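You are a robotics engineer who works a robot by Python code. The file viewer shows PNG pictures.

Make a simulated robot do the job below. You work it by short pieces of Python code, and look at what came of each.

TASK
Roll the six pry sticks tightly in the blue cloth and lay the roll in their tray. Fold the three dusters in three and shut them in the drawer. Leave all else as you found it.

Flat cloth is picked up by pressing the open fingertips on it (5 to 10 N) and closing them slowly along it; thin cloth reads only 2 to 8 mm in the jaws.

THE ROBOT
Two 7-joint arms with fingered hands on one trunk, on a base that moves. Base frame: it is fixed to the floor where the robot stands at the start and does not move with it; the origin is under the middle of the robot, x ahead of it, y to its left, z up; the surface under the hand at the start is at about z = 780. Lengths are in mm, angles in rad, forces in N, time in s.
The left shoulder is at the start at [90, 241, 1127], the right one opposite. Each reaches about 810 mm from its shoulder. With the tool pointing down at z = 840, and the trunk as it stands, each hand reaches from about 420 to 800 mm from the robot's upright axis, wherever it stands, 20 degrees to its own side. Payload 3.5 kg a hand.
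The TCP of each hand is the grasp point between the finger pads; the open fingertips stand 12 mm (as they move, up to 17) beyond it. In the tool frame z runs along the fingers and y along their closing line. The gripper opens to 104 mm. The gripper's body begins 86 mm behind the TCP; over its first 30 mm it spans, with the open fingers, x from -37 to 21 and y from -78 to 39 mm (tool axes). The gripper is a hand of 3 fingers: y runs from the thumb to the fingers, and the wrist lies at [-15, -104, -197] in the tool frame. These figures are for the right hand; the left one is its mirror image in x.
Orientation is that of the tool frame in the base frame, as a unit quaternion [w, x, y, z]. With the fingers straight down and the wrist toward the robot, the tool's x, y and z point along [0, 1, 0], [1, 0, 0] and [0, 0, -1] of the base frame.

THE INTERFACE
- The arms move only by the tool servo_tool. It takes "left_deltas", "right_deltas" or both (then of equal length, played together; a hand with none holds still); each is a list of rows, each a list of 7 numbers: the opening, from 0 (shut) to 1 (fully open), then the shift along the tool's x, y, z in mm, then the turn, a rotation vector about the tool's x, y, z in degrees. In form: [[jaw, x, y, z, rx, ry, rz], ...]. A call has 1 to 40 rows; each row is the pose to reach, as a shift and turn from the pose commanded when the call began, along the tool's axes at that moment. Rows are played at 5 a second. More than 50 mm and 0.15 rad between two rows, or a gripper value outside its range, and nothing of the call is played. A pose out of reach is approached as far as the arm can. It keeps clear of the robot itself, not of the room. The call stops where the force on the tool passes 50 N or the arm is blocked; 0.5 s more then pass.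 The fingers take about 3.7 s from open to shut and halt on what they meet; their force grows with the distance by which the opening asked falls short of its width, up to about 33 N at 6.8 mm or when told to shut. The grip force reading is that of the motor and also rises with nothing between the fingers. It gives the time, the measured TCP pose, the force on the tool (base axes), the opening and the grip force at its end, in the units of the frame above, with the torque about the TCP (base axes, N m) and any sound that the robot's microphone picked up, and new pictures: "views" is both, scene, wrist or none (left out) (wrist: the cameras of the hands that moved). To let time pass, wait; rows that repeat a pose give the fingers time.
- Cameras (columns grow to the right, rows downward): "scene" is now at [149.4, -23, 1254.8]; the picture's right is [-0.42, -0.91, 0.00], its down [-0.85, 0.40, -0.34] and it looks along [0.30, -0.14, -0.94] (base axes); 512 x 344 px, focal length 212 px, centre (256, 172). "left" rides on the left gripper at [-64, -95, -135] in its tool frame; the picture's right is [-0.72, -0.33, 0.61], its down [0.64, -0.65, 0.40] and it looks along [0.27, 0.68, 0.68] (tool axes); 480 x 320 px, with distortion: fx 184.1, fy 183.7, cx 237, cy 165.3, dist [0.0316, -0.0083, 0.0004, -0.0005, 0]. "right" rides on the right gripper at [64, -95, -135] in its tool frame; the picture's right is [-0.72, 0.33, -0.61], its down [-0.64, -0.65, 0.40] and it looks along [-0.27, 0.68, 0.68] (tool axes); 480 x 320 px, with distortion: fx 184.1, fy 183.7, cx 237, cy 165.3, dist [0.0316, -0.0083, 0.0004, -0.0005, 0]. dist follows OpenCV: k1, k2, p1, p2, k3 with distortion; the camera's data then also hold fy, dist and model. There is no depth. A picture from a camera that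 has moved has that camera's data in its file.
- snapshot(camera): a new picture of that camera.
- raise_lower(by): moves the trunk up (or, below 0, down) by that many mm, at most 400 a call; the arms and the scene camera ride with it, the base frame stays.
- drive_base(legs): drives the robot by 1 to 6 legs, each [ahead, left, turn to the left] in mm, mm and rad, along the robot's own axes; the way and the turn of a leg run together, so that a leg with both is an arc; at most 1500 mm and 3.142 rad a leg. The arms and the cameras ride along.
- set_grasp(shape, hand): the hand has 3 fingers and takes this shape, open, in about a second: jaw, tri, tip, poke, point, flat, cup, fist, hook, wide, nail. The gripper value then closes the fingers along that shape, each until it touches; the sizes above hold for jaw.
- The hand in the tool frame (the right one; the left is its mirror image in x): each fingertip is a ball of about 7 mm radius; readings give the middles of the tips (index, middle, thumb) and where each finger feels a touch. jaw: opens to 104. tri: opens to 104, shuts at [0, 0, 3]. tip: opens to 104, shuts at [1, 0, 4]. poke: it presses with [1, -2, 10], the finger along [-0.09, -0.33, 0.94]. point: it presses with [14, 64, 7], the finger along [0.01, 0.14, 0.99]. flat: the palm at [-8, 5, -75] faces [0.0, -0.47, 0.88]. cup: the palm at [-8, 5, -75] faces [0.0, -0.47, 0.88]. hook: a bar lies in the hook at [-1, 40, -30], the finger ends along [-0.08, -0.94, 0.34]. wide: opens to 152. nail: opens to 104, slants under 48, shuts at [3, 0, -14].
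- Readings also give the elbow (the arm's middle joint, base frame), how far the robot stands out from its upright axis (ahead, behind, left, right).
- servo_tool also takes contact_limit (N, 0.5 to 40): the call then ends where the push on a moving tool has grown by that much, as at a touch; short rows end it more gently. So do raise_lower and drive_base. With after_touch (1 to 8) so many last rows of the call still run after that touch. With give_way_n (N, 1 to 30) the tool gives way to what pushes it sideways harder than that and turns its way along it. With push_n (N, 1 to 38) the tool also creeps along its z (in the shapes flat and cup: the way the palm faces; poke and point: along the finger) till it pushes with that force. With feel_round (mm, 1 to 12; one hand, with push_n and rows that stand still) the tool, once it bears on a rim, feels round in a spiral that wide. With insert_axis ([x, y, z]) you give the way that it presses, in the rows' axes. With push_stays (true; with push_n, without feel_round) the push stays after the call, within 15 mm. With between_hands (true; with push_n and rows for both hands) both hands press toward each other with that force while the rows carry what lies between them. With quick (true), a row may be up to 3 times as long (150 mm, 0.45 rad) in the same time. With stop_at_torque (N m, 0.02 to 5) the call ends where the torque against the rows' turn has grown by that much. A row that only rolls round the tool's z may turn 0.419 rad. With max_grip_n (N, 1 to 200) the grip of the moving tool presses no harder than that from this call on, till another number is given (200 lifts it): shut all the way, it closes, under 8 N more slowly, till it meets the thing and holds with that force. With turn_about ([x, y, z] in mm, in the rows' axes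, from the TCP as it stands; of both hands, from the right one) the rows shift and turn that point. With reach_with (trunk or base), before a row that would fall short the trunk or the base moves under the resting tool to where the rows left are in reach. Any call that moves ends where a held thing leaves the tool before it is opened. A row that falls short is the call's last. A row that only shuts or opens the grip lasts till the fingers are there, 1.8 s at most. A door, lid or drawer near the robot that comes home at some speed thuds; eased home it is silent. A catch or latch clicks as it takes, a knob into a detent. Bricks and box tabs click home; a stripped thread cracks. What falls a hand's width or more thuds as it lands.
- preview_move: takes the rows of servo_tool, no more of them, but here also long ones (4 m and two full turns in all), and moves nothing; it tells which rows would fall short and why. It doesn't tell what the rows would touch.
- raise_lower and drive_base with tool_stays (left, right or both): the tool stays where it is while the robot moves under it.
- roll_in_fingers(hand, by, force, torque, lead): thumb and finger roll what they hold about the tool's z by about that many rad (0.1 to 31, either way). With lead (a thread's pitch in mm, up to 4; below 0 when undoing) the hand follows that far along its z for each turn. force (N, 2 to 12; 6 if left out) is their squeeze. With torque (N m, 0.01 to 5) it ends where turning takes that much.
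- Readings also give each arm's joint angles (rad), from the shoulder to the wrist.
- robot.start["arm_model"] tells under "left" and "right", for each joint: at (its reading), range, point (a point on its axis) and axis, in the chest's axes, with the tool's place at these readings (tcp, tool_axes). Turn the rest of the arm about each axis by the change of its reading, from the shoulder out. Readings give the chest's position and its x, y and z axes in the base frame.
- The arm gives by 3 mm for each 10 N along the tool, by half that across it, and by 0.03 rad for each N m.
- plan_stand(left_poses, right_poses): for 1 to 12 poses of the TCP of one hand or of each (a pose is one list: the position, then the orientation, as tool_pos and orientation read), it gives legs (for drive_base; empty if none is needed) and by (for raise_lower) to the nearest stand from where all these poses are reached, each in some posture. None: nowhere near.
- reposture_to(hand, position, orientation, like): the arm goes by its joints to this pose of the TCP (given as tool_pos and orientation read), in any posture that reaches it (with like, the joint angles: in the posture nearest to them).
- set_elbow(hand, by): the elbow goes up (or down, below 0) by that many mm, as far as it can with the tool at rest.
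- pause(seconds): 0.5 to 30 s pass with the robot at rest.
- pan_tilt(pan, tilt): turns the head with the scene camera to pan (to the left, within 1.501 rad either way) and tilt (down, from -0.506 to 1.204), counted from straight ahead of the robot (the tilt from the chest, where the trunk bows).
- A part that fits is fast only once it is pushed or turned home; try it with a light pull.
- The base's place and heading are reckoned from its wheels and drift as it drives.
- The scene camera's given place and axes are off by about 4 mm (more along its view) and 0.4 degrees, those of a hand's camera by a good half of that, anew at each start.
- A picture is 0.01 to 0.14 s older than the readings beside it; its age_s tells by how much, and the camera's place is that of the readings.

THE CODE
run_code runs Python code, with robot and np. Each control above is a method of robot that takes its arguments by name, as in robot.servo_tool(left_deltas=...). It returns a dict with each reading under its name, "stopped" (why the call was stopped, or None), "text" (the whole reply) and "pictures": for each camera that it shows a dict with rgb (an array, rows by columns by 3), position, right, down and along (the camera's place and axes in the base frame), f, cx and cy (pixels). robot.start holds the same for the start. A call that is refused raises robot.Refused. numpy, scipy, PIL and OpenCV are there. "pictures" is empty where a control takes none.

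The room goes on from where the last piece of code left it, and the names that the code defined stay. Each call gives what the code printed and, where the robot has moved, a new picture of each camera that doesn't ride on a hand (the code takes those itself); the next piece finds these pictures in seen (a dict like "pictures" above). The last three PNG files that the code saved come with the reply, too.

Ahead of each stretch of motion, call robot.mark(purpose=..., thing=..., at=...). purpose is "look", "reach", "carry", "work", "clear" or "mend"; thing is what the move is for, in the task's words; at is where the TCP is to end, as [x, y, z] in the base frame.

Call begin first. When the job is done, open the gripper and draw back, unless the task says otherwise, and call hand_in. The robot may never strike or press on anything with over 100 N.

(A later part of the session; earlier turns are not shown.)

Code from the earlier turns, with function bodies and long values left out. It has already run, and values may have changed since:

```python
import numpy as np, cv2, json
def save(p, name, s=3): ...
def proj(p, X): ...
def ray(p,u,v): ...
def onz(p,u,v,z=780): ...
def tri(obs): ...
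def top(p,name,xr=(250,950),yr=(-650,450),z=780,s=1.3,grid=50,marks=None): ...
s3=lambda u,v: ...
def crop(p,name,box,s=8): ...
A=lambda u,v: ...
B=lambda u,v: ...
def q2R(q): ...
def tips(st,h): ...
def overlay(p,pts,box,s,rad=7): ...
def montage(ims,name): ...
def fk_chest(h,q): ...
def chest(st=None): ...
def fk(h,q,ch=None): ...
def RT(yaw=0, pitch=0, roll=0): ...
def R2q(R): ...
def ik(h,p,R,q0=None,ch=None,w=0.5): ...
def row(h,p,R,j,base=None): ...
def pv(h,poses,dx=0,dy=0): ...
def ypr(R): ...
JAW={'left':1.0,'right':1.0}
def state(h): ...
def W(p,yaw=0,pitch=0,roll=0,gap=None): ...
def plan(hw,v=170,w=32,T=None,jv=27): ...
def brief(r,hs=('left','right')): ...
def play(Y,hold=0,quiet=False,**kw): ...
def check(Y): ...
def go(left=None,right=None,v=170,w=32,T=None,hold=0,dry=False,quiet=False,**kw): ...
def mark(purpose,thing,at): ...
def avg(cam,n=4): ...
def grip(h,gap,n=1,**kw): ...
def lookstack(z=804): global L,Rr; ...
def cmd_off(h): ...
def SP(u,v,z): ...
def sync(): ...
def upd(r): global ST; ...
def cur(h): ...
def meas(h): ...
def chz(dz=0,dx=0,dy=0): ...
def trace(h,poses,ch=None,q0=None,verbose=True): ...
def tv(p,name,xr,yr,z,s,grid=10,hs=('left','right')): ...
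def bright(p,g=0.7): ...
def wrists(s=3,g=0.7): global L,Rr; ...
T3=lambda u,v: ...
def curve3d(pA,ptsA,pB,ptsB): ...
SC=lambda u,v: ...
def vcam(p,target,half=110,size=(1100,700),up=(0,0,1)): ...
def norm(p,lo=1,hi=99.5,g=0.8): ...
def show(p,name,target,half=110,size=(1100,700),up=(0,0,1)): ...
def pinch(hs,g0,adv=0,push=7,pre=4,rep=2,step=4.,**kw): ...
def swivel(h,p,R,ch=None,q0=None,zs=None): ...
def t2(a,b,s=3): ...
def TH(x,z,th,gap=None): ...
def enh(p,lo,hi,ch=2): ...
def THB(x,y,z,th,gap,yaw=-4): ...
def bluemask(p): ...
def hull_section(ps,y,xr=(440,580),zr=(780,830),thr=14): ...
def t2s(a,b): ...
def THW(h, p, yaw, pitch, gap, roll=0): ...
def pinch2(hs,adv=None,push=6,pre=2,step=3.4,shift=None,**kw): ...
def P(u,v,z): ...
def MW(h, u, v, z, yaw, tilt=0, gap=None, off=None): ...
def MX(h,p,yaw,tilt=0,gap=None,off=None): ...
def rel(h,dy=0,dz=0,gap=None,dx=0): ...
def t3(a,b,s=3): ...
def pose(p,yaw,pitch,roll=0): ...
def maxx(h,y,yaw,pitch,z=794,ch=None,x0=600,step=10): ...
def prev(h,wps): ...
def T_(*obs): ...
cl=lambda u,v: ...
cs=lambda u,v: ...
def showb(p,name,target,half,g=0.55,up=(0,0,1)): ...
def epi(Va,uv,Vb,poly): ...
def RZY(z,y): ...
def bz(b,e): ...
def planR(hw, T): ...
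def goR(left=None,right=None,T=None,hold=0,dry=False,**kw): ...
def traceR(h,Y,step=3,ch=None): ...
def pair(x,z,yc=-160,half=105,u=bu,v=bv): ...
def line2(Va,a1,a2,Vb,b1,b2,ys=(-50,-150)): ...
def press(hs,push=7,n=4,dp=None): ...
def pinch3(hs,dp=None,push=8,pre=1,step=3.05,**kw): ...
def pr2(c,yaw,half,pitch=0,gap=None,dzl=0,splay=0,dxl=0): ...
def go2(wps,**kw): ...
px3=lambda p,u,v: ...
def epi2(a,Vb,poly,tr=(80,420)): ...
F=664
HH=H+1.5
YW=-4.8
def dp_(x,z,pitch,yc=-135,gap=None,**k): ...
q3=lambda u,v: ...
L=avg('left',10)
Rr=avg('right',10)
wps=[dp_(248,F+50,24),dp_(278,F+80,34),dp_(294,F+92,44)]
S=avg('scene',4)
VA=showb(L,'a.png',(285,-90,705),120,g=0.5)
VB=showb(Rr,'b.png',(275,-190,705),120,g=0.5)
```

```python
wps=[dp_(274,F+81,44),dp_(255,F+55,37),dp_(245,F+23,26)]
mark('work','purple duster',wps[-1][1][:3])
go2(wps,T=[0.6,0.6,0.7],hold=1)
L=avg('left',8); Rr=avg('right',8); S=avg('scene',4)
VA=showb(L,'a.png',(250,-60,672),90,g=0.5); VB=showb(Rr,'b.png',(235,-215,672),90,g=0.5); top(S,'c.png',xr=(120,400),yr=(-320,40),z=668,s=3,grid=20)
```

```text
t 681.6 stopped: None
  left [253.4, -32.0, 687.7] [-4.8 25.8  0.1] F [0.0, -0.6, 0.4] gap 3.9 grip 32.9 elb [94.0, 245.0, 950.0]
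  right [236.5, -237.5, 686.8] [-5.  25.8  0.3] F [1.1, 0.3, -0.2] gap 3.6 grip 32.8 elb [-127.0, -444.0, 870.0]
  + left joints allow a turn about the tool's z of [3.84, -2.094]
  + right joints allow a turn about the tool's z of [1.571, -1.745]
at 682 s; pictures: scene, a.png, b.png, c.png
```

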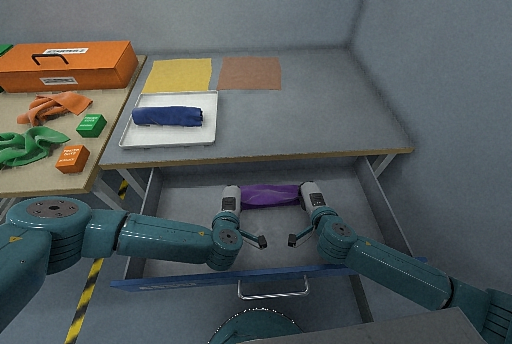

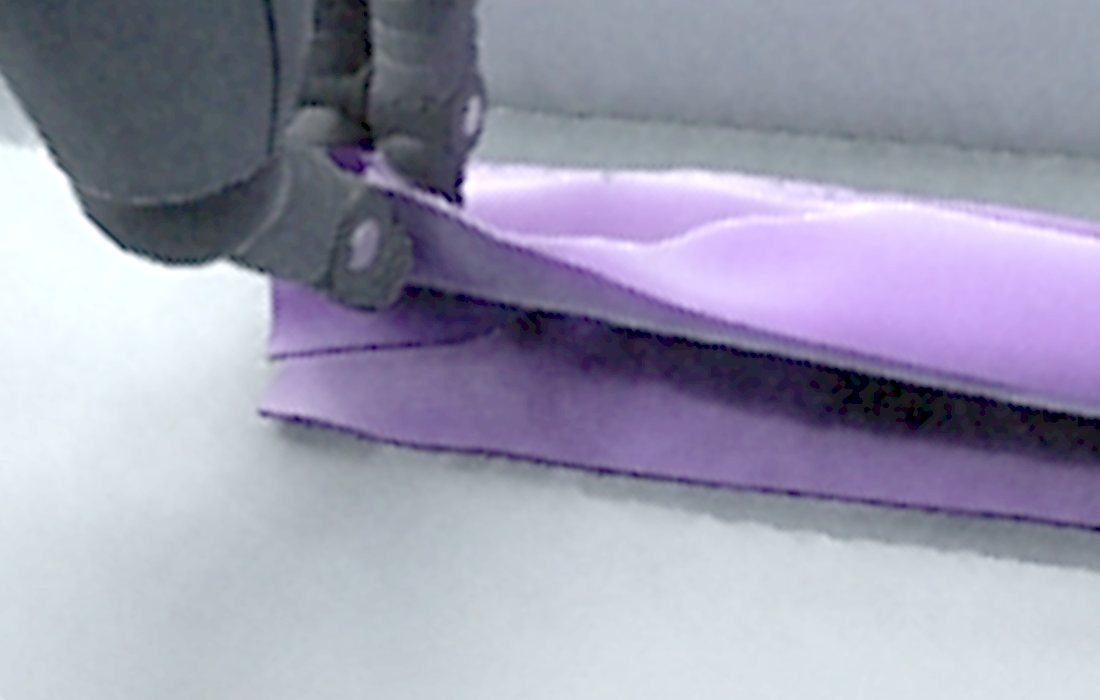

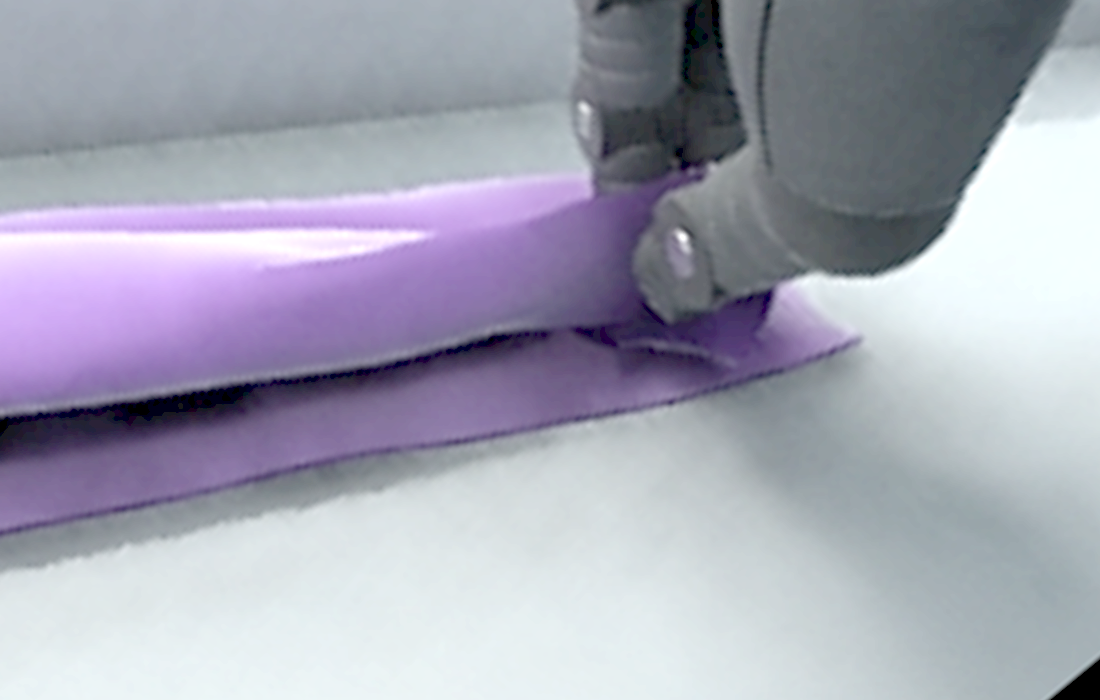

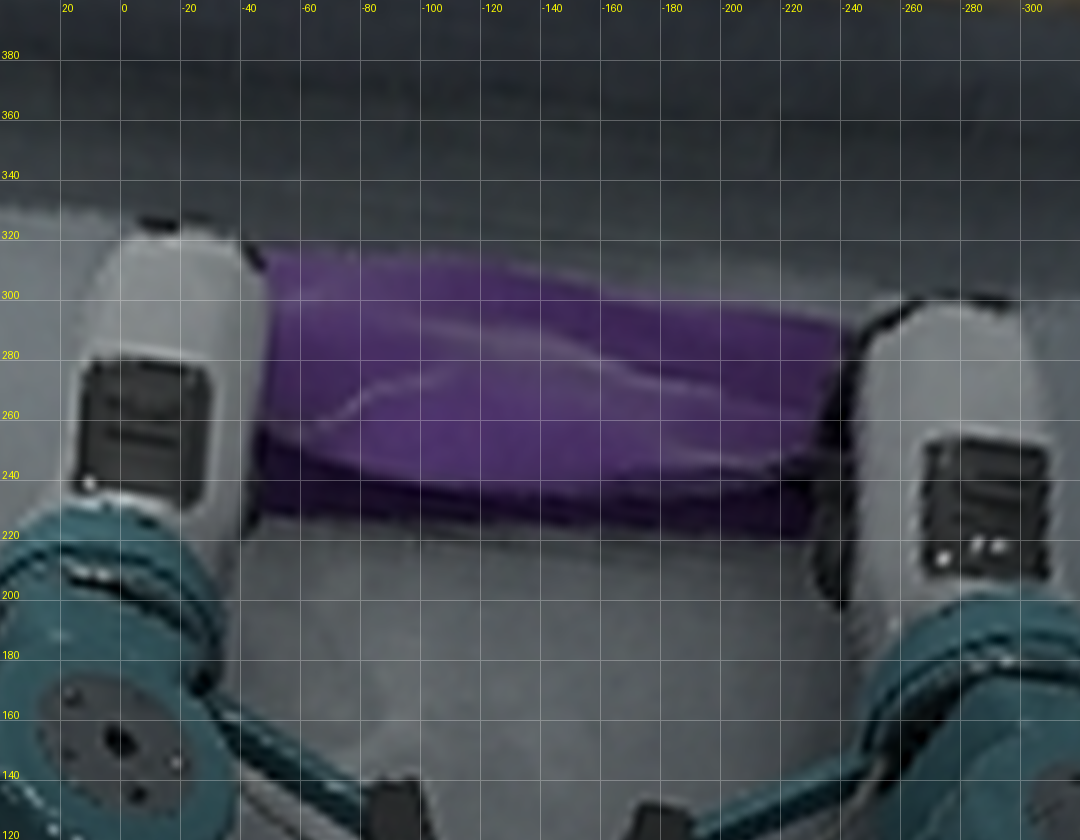

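```python
wps=[dp_(262,F+56,36),dp_(288,F+84,44),dp_(292,F+60,42)]
mark('mend','purple duster',wps[-1][1][:3])
go2(wps,T=[0.6,0.6,0.7],hold=1)
L=avg('left',8); Rr=avg('right',8); S=avg('scene',4)
VA=showb(L,'a.png',(295,-70,690),100,g=0.5); VB=showb(Rr,'b.png',(280,-205,690),100,g=0.5); top(S,'c.png',xr=(120,400),yr=(-320,40),z=668,s=3,grid=20)
```

```text
t 684.3 stopped: None
  left [300.2, -36.2, 724.0] [-5.1 42.2  0. ] F [-0.1, -0.6, 0.3] gap 3.9 grip 32.5 elb [92.0, 238.0, 943.0]
  right [282.8, -241.0, 723.9] [-4.5 42.  -0.4] F [0.6, 0.6, 0.8] gap 3.6 grip 32.8 elb [-121.0, -431.0, 862.0]
  + left joints allow a turn about the tool's z of [1.92, -2.094]
  + right joints allow a turn about the tool's z of [1.396, -2.094]
at 684 s; pictures: scene, a.png, b.png, c.png
```

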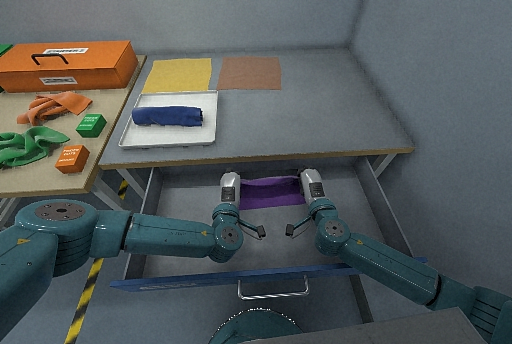

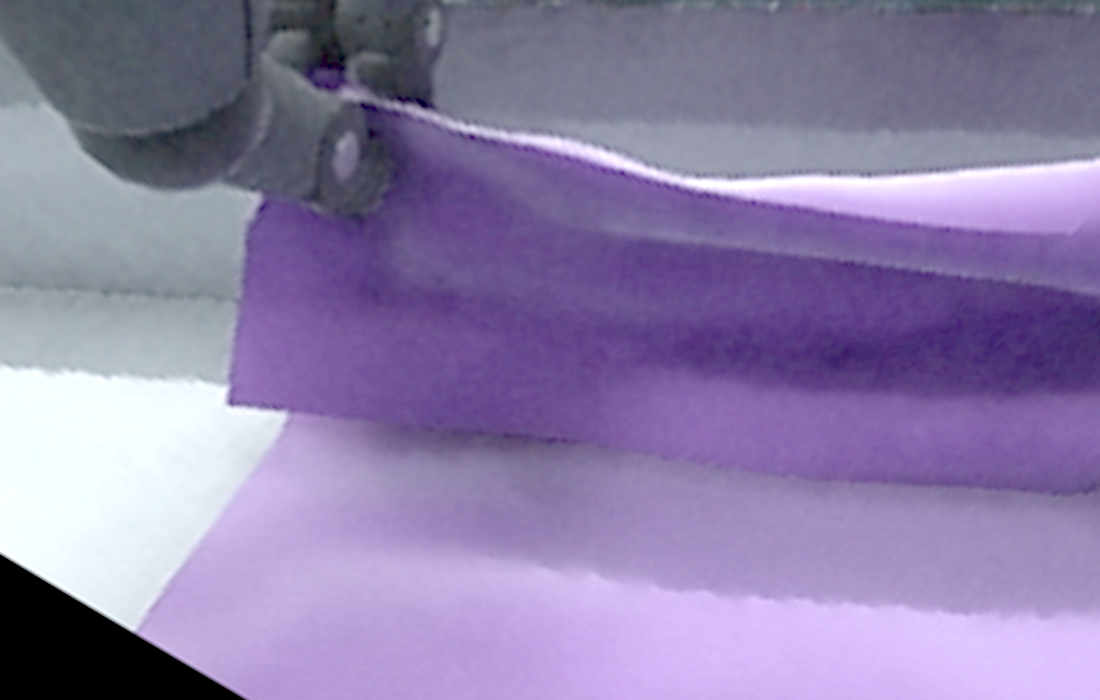

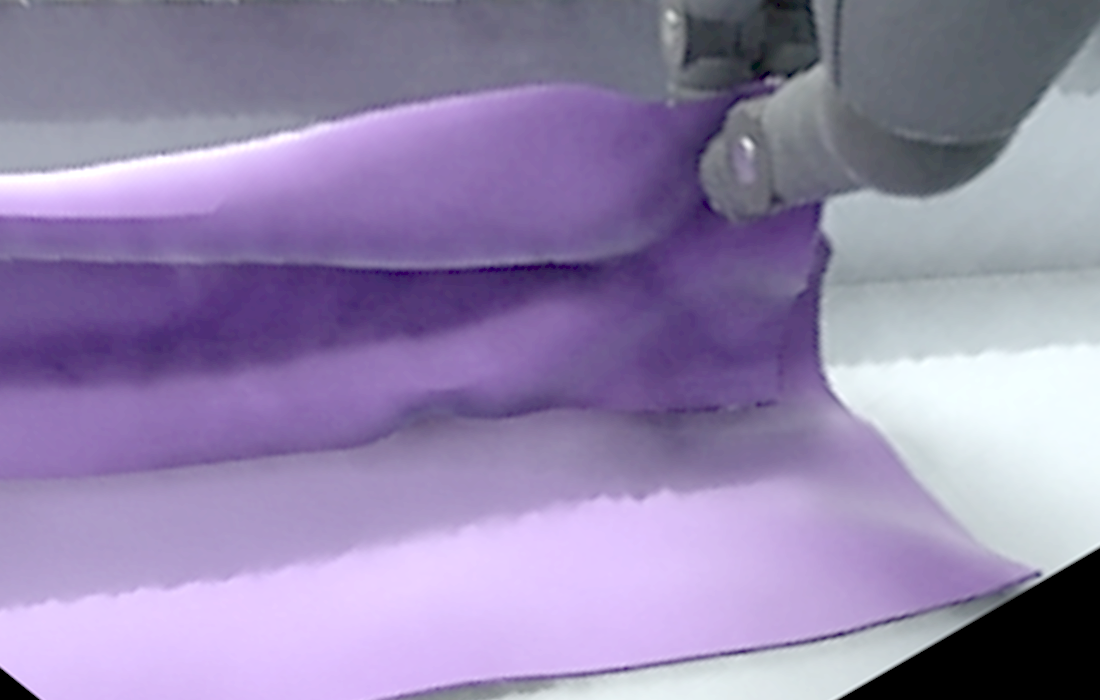

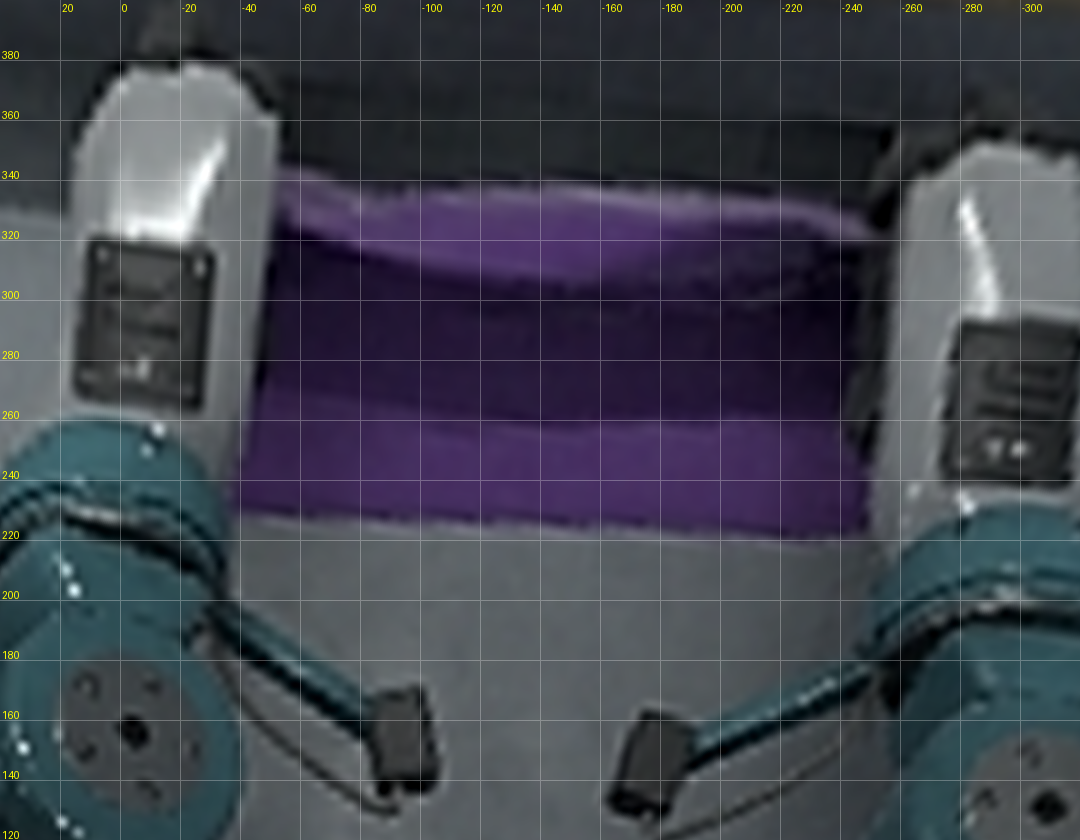

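```python
import inspect
print(cur('left'),cur('right'),JAW,F,YW,HH)
wrists()
S=avg('scene',3)
save(S,'s.png') if False else None
```

```text
(array([300.44121   , -36.1963377 , 723.95229194]), array([[ 8.76622532e-02,  7.38445931e-01,  6.68590261e-01],
       [ 9.96150144e-01, -6.52994743e-02, -5.84881913e-02],
       [ 4.68225685e-04,  6.71143491e-01, -7.41327320e-01]])) (array([ 282.97671191, -241.04829399,  724.16941517]), array([[ 0.08208457,  0.74104909,  0.66641456],
       [ 0.99661361, -0.05778663, -0.05849793],
       [-0.00483998,  0.6689596 , -0.743283  ]])) {'left': 0.0, 'right': 0.0} 664 -4.8 103.11606664302649
at 684 s; pictures: a.png, b.png
```

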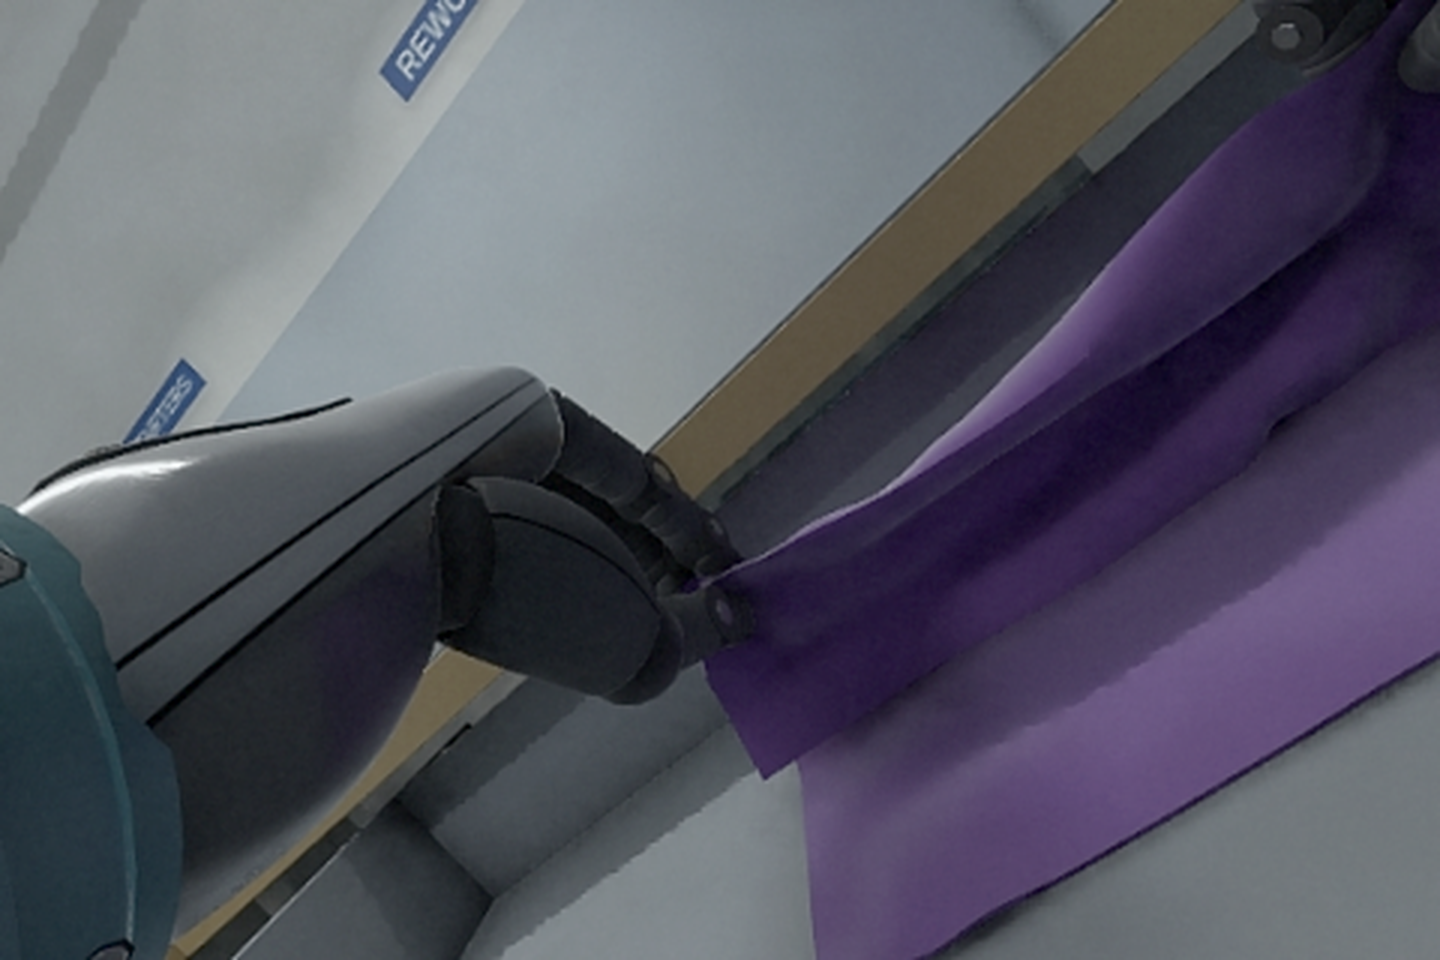

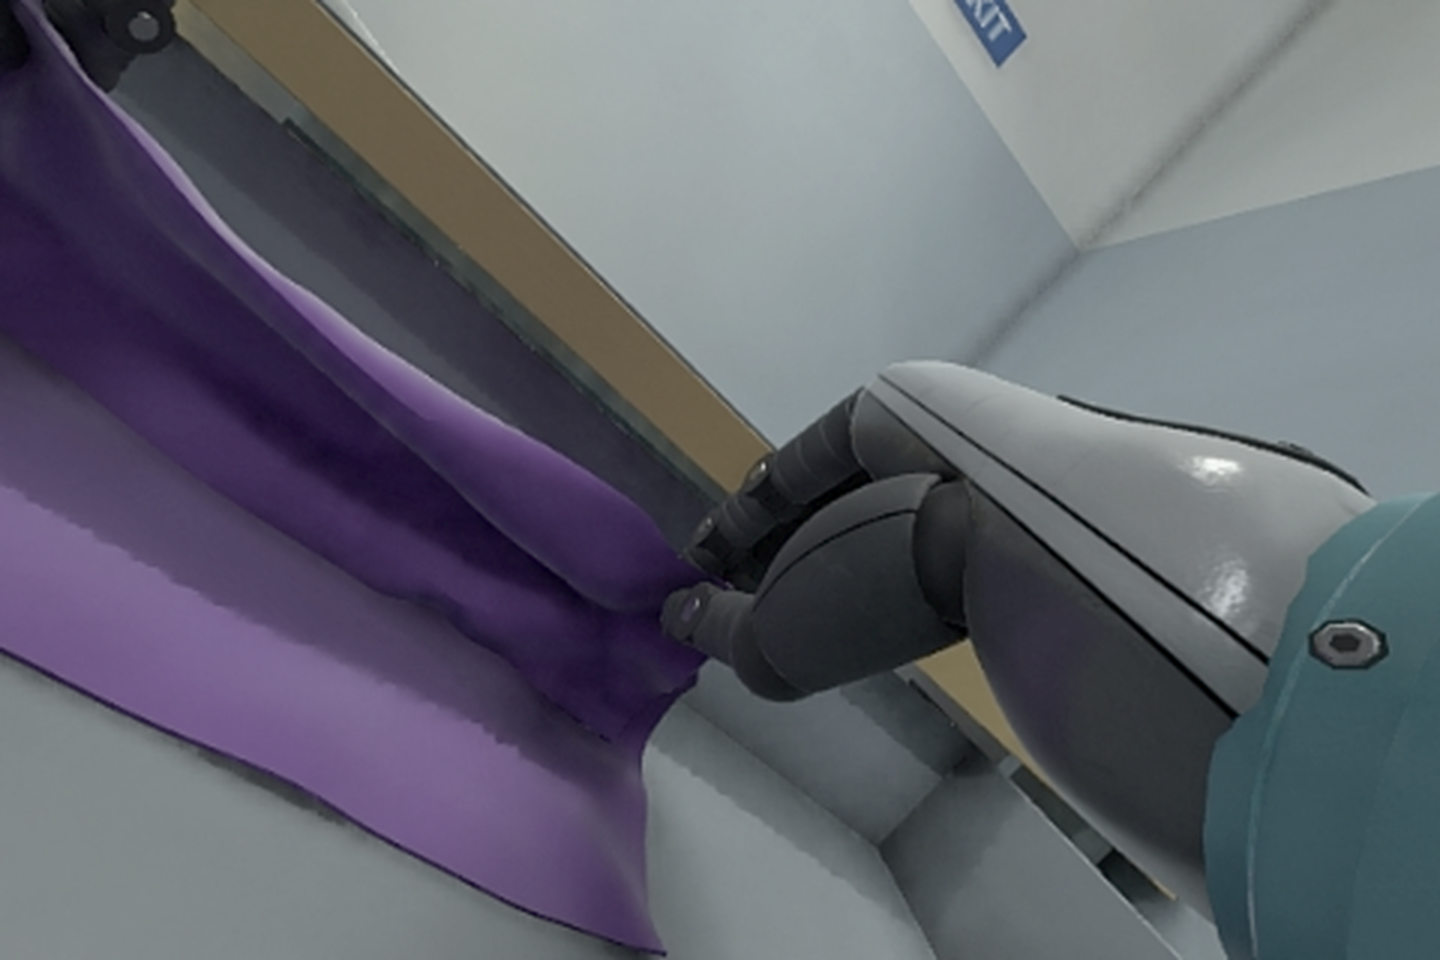

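```python
mark('work','purple duster',dp_(266,F+36,36)[0])
r=go2([dp_(289,F+50,40),dp_(278,F+42,38),dp_(266,F+36,36)],v=45)
L=avg('left'); Rr=avg('right')
showb(L,'a.png',(270,-80,680),100); showb(Rr,'b.png',(255,-195,680),100)
```

```text
t 685.9 stopped: None
  left [274.3, -33.4, 700.1] [-4.9 35.6  0. ] F [-0.3, -0.6, 0.4] gap 3.9 grip 33.0 elb [87.0, 241.0, 938.0]
  right [257.1, -238.8, 700.1] [-4.8 36.1  0.4] F [0.9, -0.1, 0.6] gap 3.6 grip 33.3 elb [-133.0, -434.0, 863.0]
  + left joints allow a turn about the tool's z of [1.92, -2.094]
  + right joints allow a turn about the tool's z of [1.396, -2.094]
at 686 s; pictures: scene, a.png, b.png
```

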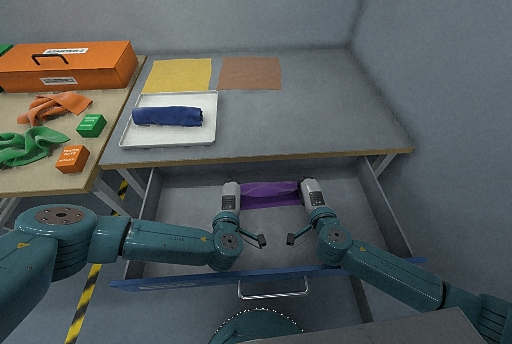

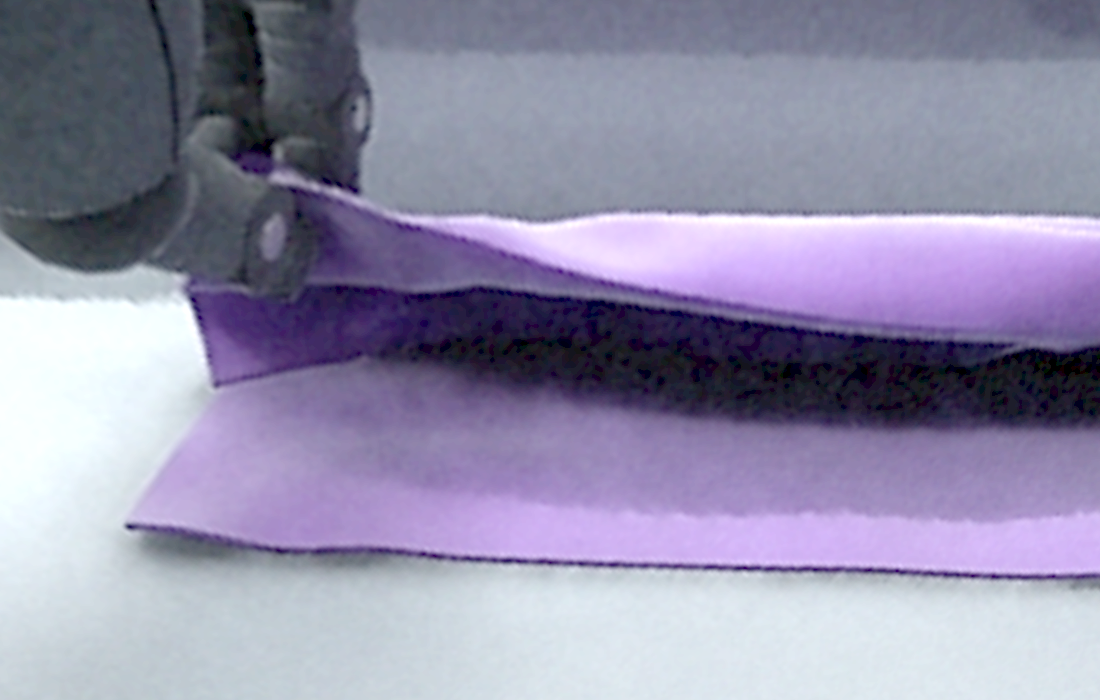

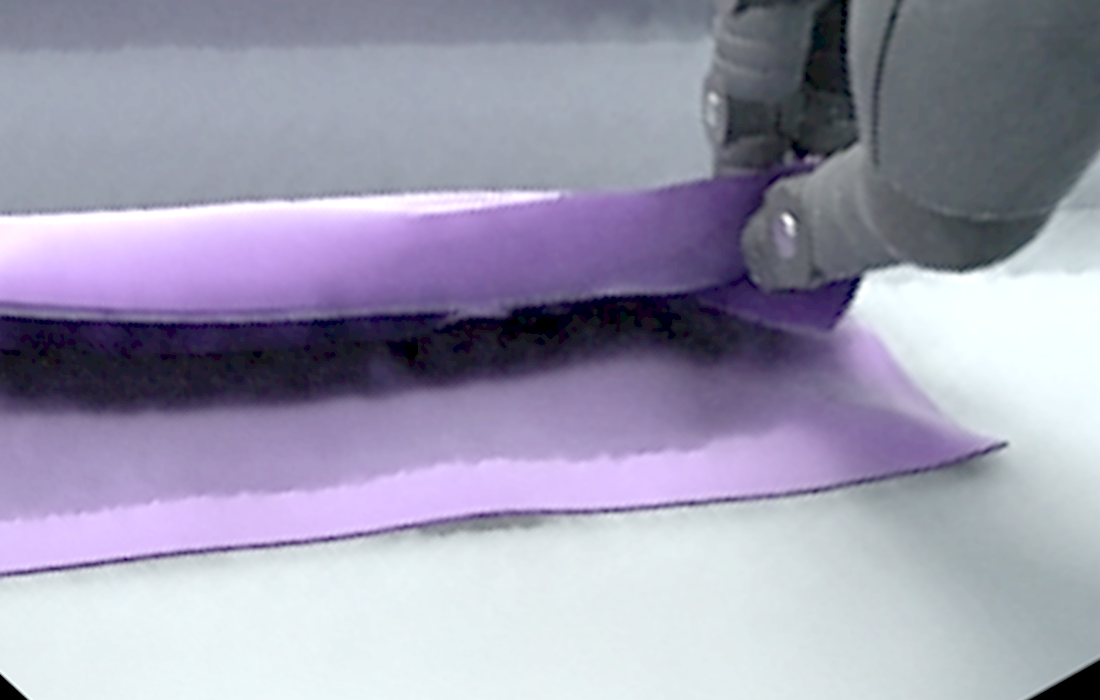

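```python
qa=showb(L,'a.png',(270,-80,680),100); qb=showb(Rr,'b.png',(255,-195,680),100)
for z in (667,672,680): print(z,onz(qa,215,385,z).round(0),onz(qb,835,328,z).round(0))
print('bottom corners',onz(qa,127,525,667).round(0),onz(qb,1007,443,667).round(0))
qc=showb(Rr,'a.png',(275,-25,680),60); qd=showb(L,'b.png',(260,-250,680),60)
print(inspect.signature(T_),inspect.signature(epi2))
```

```text
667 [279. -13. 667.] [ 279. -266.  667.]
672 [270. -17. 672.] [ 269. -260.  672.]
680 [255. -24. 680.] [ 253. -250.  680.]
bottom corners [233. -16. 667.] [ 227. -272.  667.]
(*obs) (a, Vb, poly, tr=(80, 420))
at 686 s; pictures: a.png, b.png
```

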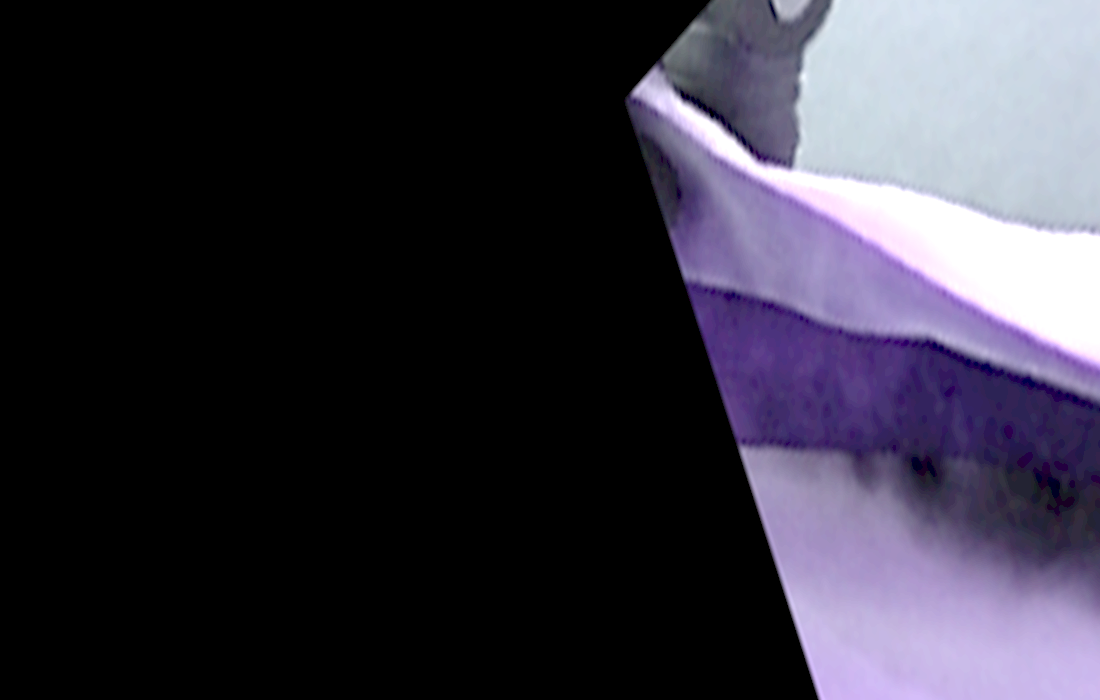

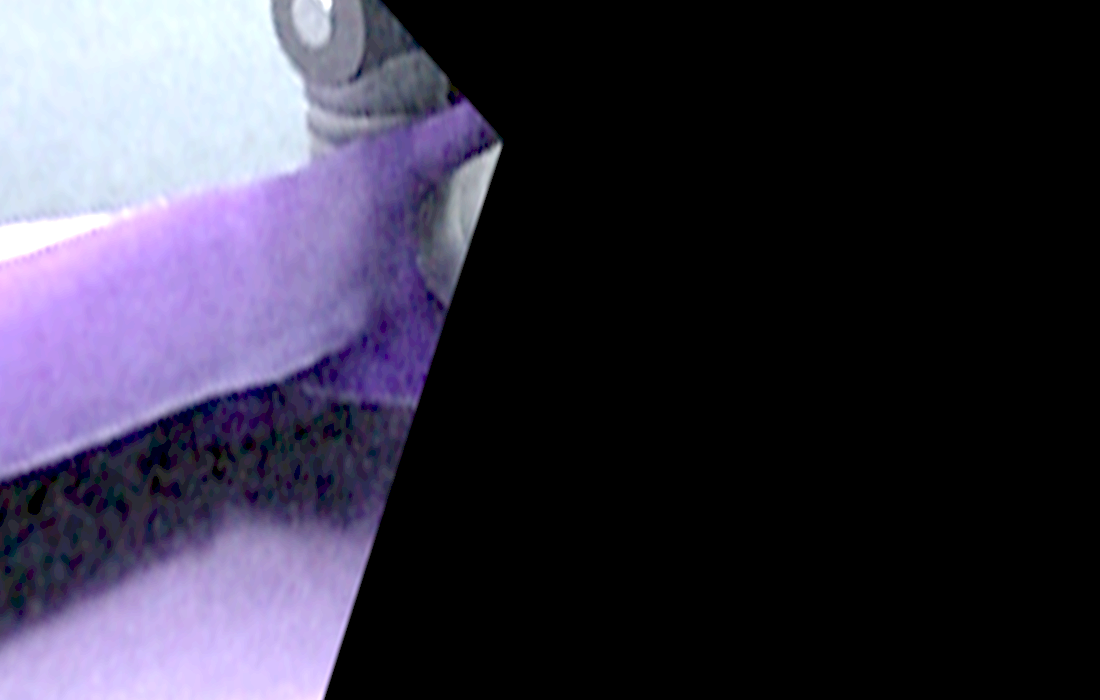

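```python
def onplane(p,u,v,n,d):
    o=np.array(p['position'],float); r_=ray(p,u,v); 
    if isinstance(r_,tuple): o,r_=r_
    t=(d-n@o)/(n@r_); return o+t*r_
nv=np.array([np.sin(np.radians(4.8)),np.cos(np.radians(4.8)),0])
dl=nv@np.array([233,-16,667.]); dr=nv@np.array([227,-272,667.])
for off in (-6,0,6):
    print('L',off,[onplane(qa,u,v,nv,dl+off).round(0) for u,v in [(215,385),(203,335),(190,285)]])
    print('R',off,[onplane(qb,u,v,nv,dr-off).round(0) for u,v in [(835,328),(858,290),(850,312),(900,380)]])
print(L['position'],Rr['position'])
showb(L,'a.png',(280,-30,680),45,g=0.45); showb(Rr,'b.png',(270,-250,680),45,g=0.45)
```

```text
L -6 [array([255., -24., 680.]), array([254., -24., 690.]), array([252., -24., 699.])]
R -6 [array([ 288., -271.,  663.]), array([ 280., -270.,  676.]), array([ 282., -271.,  669.]), array([ 256., -268.,  665.])]
L 0 [array([267., -19., 674.]), array([265., -19., 684.]), array([264., -19., 694.])]
R 0 [array([ 300., -278.,  657.]), array([ 291., -277.,  671.]), array([ 293., -278.,  664.]), array([ 266., -275.,  660.])]
L 6 [array([278., -14., 668.]), array([277., -14., 679.]), array([275., -14., 690.])]
R 6 [array([ 311., -285.,  651.]), array([ 302., -284.,  666.]), array([ 304., -285.,  658.]), array([ 275., -282.,  654.])]
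[114.3 -84.  754.4] [ 106.6 -163.1  753.3]
at 686 s; pictures: a.png, b.png
```

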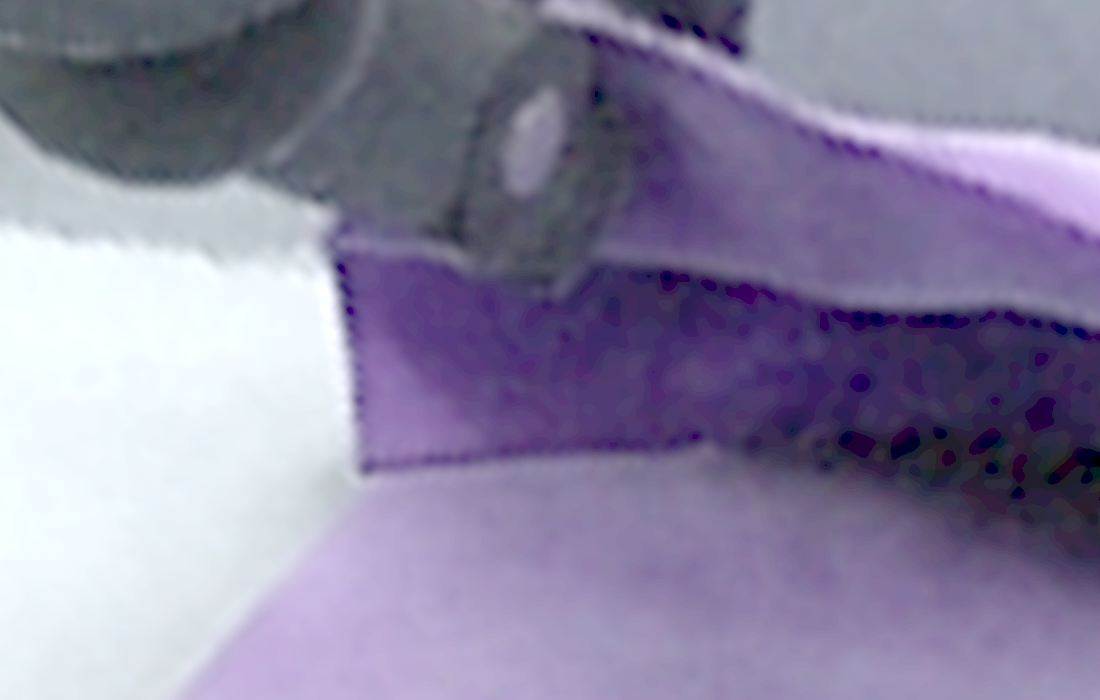

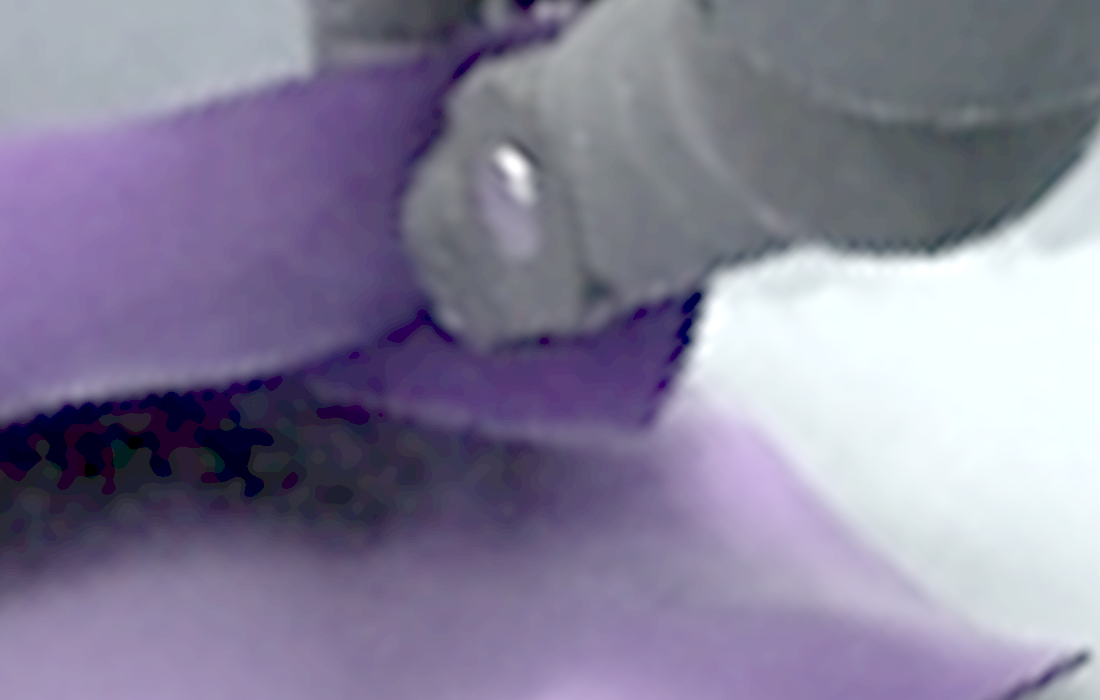

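```python
mark('work','purple duster',dp_(238,F+22,28)[0])
r=go2([dp_(250,F+33,32),dp_(238,F+24,28)],v=45)
L=avg('left'); Rr=avg('right')
qa=showb(L,'a.png',(255,-70,675),90); qb=showb(Rr,'b.png',(240,-205,675),90)
```

```text
t 687.4 stopped: None
  left [245.8, -31.3, 687.8] [-4.7 28.1 -0.1] F [-0.4, -0.5, 0.4] gap 3.9 grip 33.1 elb [83.0, 250.0, 936.0]
  right [229.1, -236.5, 687.8] [-4.7 27.9 -0.2] F [0.8, -0.1, 1.1] gap 3.6 grip 33.0 elb [-136.0, -443.0, 868.0]
  + left joints allow a turn about the tool's z of [6.109, -2.094]
  + right joints allow a turn about the tool's z of [1.396, -1.92]
at 687 s; pictures: scene, a.png, b.png
```

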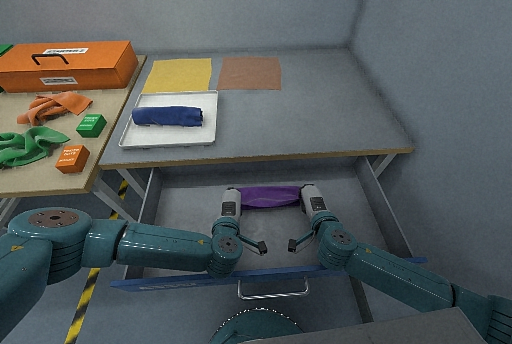

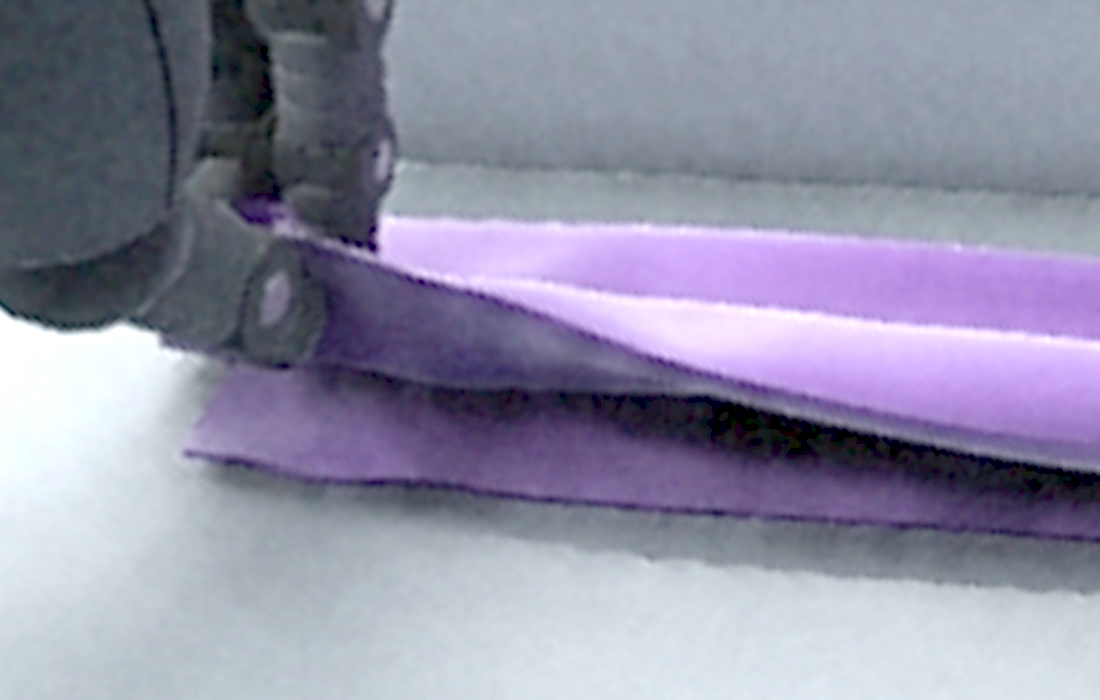

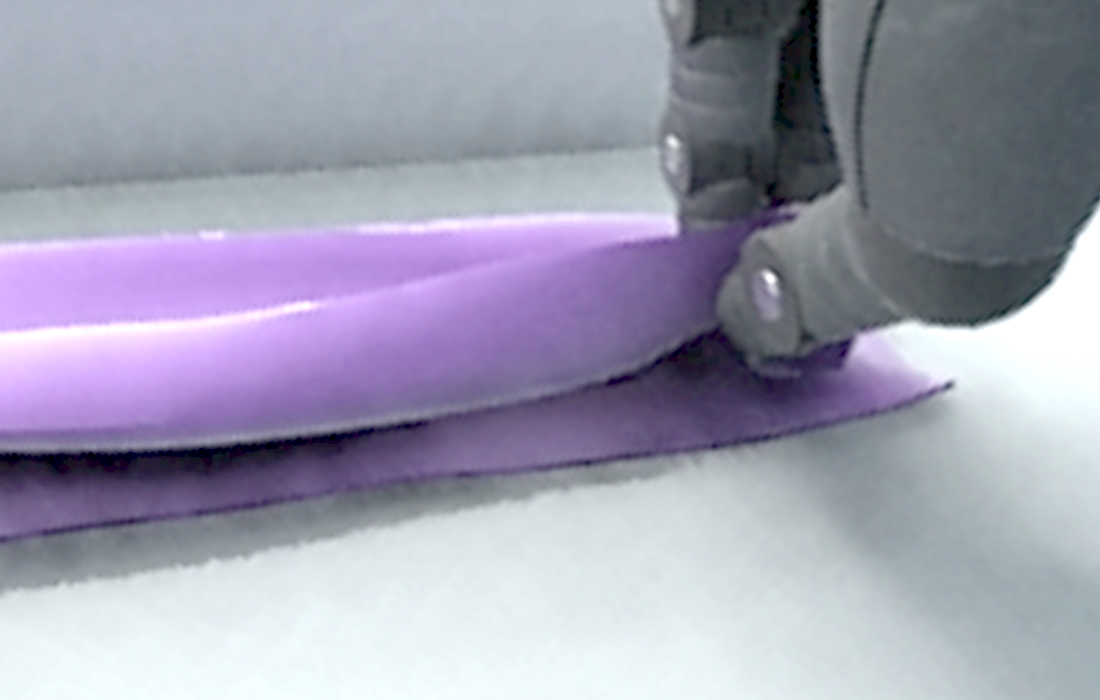

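```python
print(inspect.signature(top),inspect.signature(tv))
S=avg('scene',4)
top(S,'s.png',(150,400),(-320,40),672,3,True)
print('bottom edge',[onz(qa,u,v,666).round(0) for u,v in [(187,453),(500,500),(1090,540)]],[onz(qb,u,v,666).round(0) for u,v in [(10,537),(600,462),(953,385)]])
for z in (676,682):
  print(z,'ridge mid',onz(qa,1090,465,z).round(0),onz(qb,100,450,z).round(0),'far',onz(qa,1090,255,z).round(0),onz(qa,400,215,z).round(0),onz(qb,100,240,z).round(0),onz(qb,650,213,z).round(0))
```

```text
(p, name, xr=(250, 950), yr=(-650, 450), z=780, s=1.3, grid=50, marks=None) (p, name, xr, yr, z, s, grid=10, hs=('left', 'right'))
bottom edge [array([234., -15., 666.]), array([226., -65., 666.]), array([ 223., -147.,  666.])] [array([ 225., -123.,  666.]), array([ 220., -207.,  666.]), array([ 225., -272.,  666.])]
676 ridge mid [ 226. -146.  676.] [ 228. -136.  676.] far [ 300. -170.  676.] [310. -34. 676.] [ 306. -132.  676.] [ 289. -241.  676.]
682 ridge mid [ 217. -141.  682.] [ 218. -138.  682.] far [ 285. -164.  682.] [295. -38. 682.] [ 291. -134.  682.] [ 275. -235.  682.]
at 687 s; pictures: s.png
```

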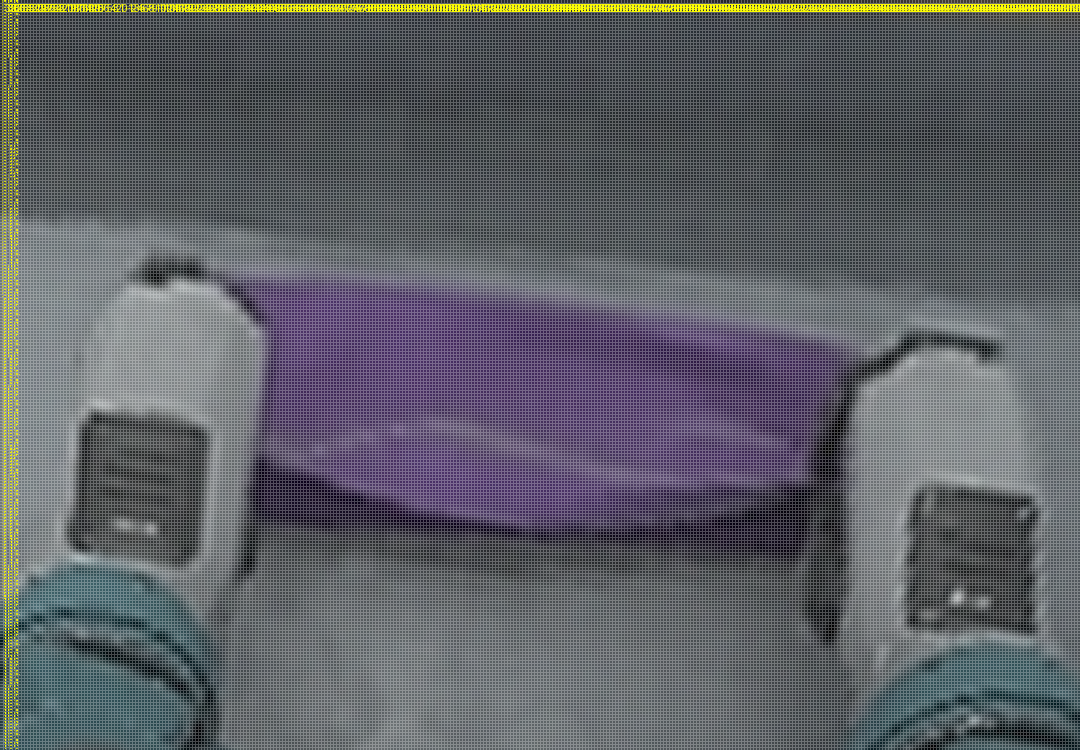

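```python
JAW['left']=3.9/104; JAW['right']=3.6/104
mark('clear','purple duster',dp_(225,F+110,25)[0])
r=go2([dp_(238,F+23,26,gap=12),dp_(237,F+23,24,gap=26),dp_(228,F+36,24,gap=30),dp_(222,F+75,24,gap=30)],T=[0.6,0.6,0.6,0.6])
L=avg('left'); Rr=avg('right')
qa=showb(L,'a.png',(255,-70,675),100); qb=showb(Rr,'b.png',(240,-205,675),100)
```

```text
t 690.3 stopped: None
  left [230.3, -29.8, 738.8] [-4.8 24.2 -0.1] F [-0.3, -0.6, -0.1] gap 28.2 grip 0.0 elb [96.0, 265.0, 957.0]
  right [213.1, -235.6, 739.0] [-4.8 24.3 -0. ] F [0.9, 0.6, 0.2] gap 28.8 grip 0.0 elb [-130.0, -461.0, 881.0]
  + left joints allow a turn about the tool's z of [6.283, -1.222]
  + right joints allow a turn about the tool's z of [1.571, -5.411]
at 690 s; pictures: scene, a.png, b.png
```

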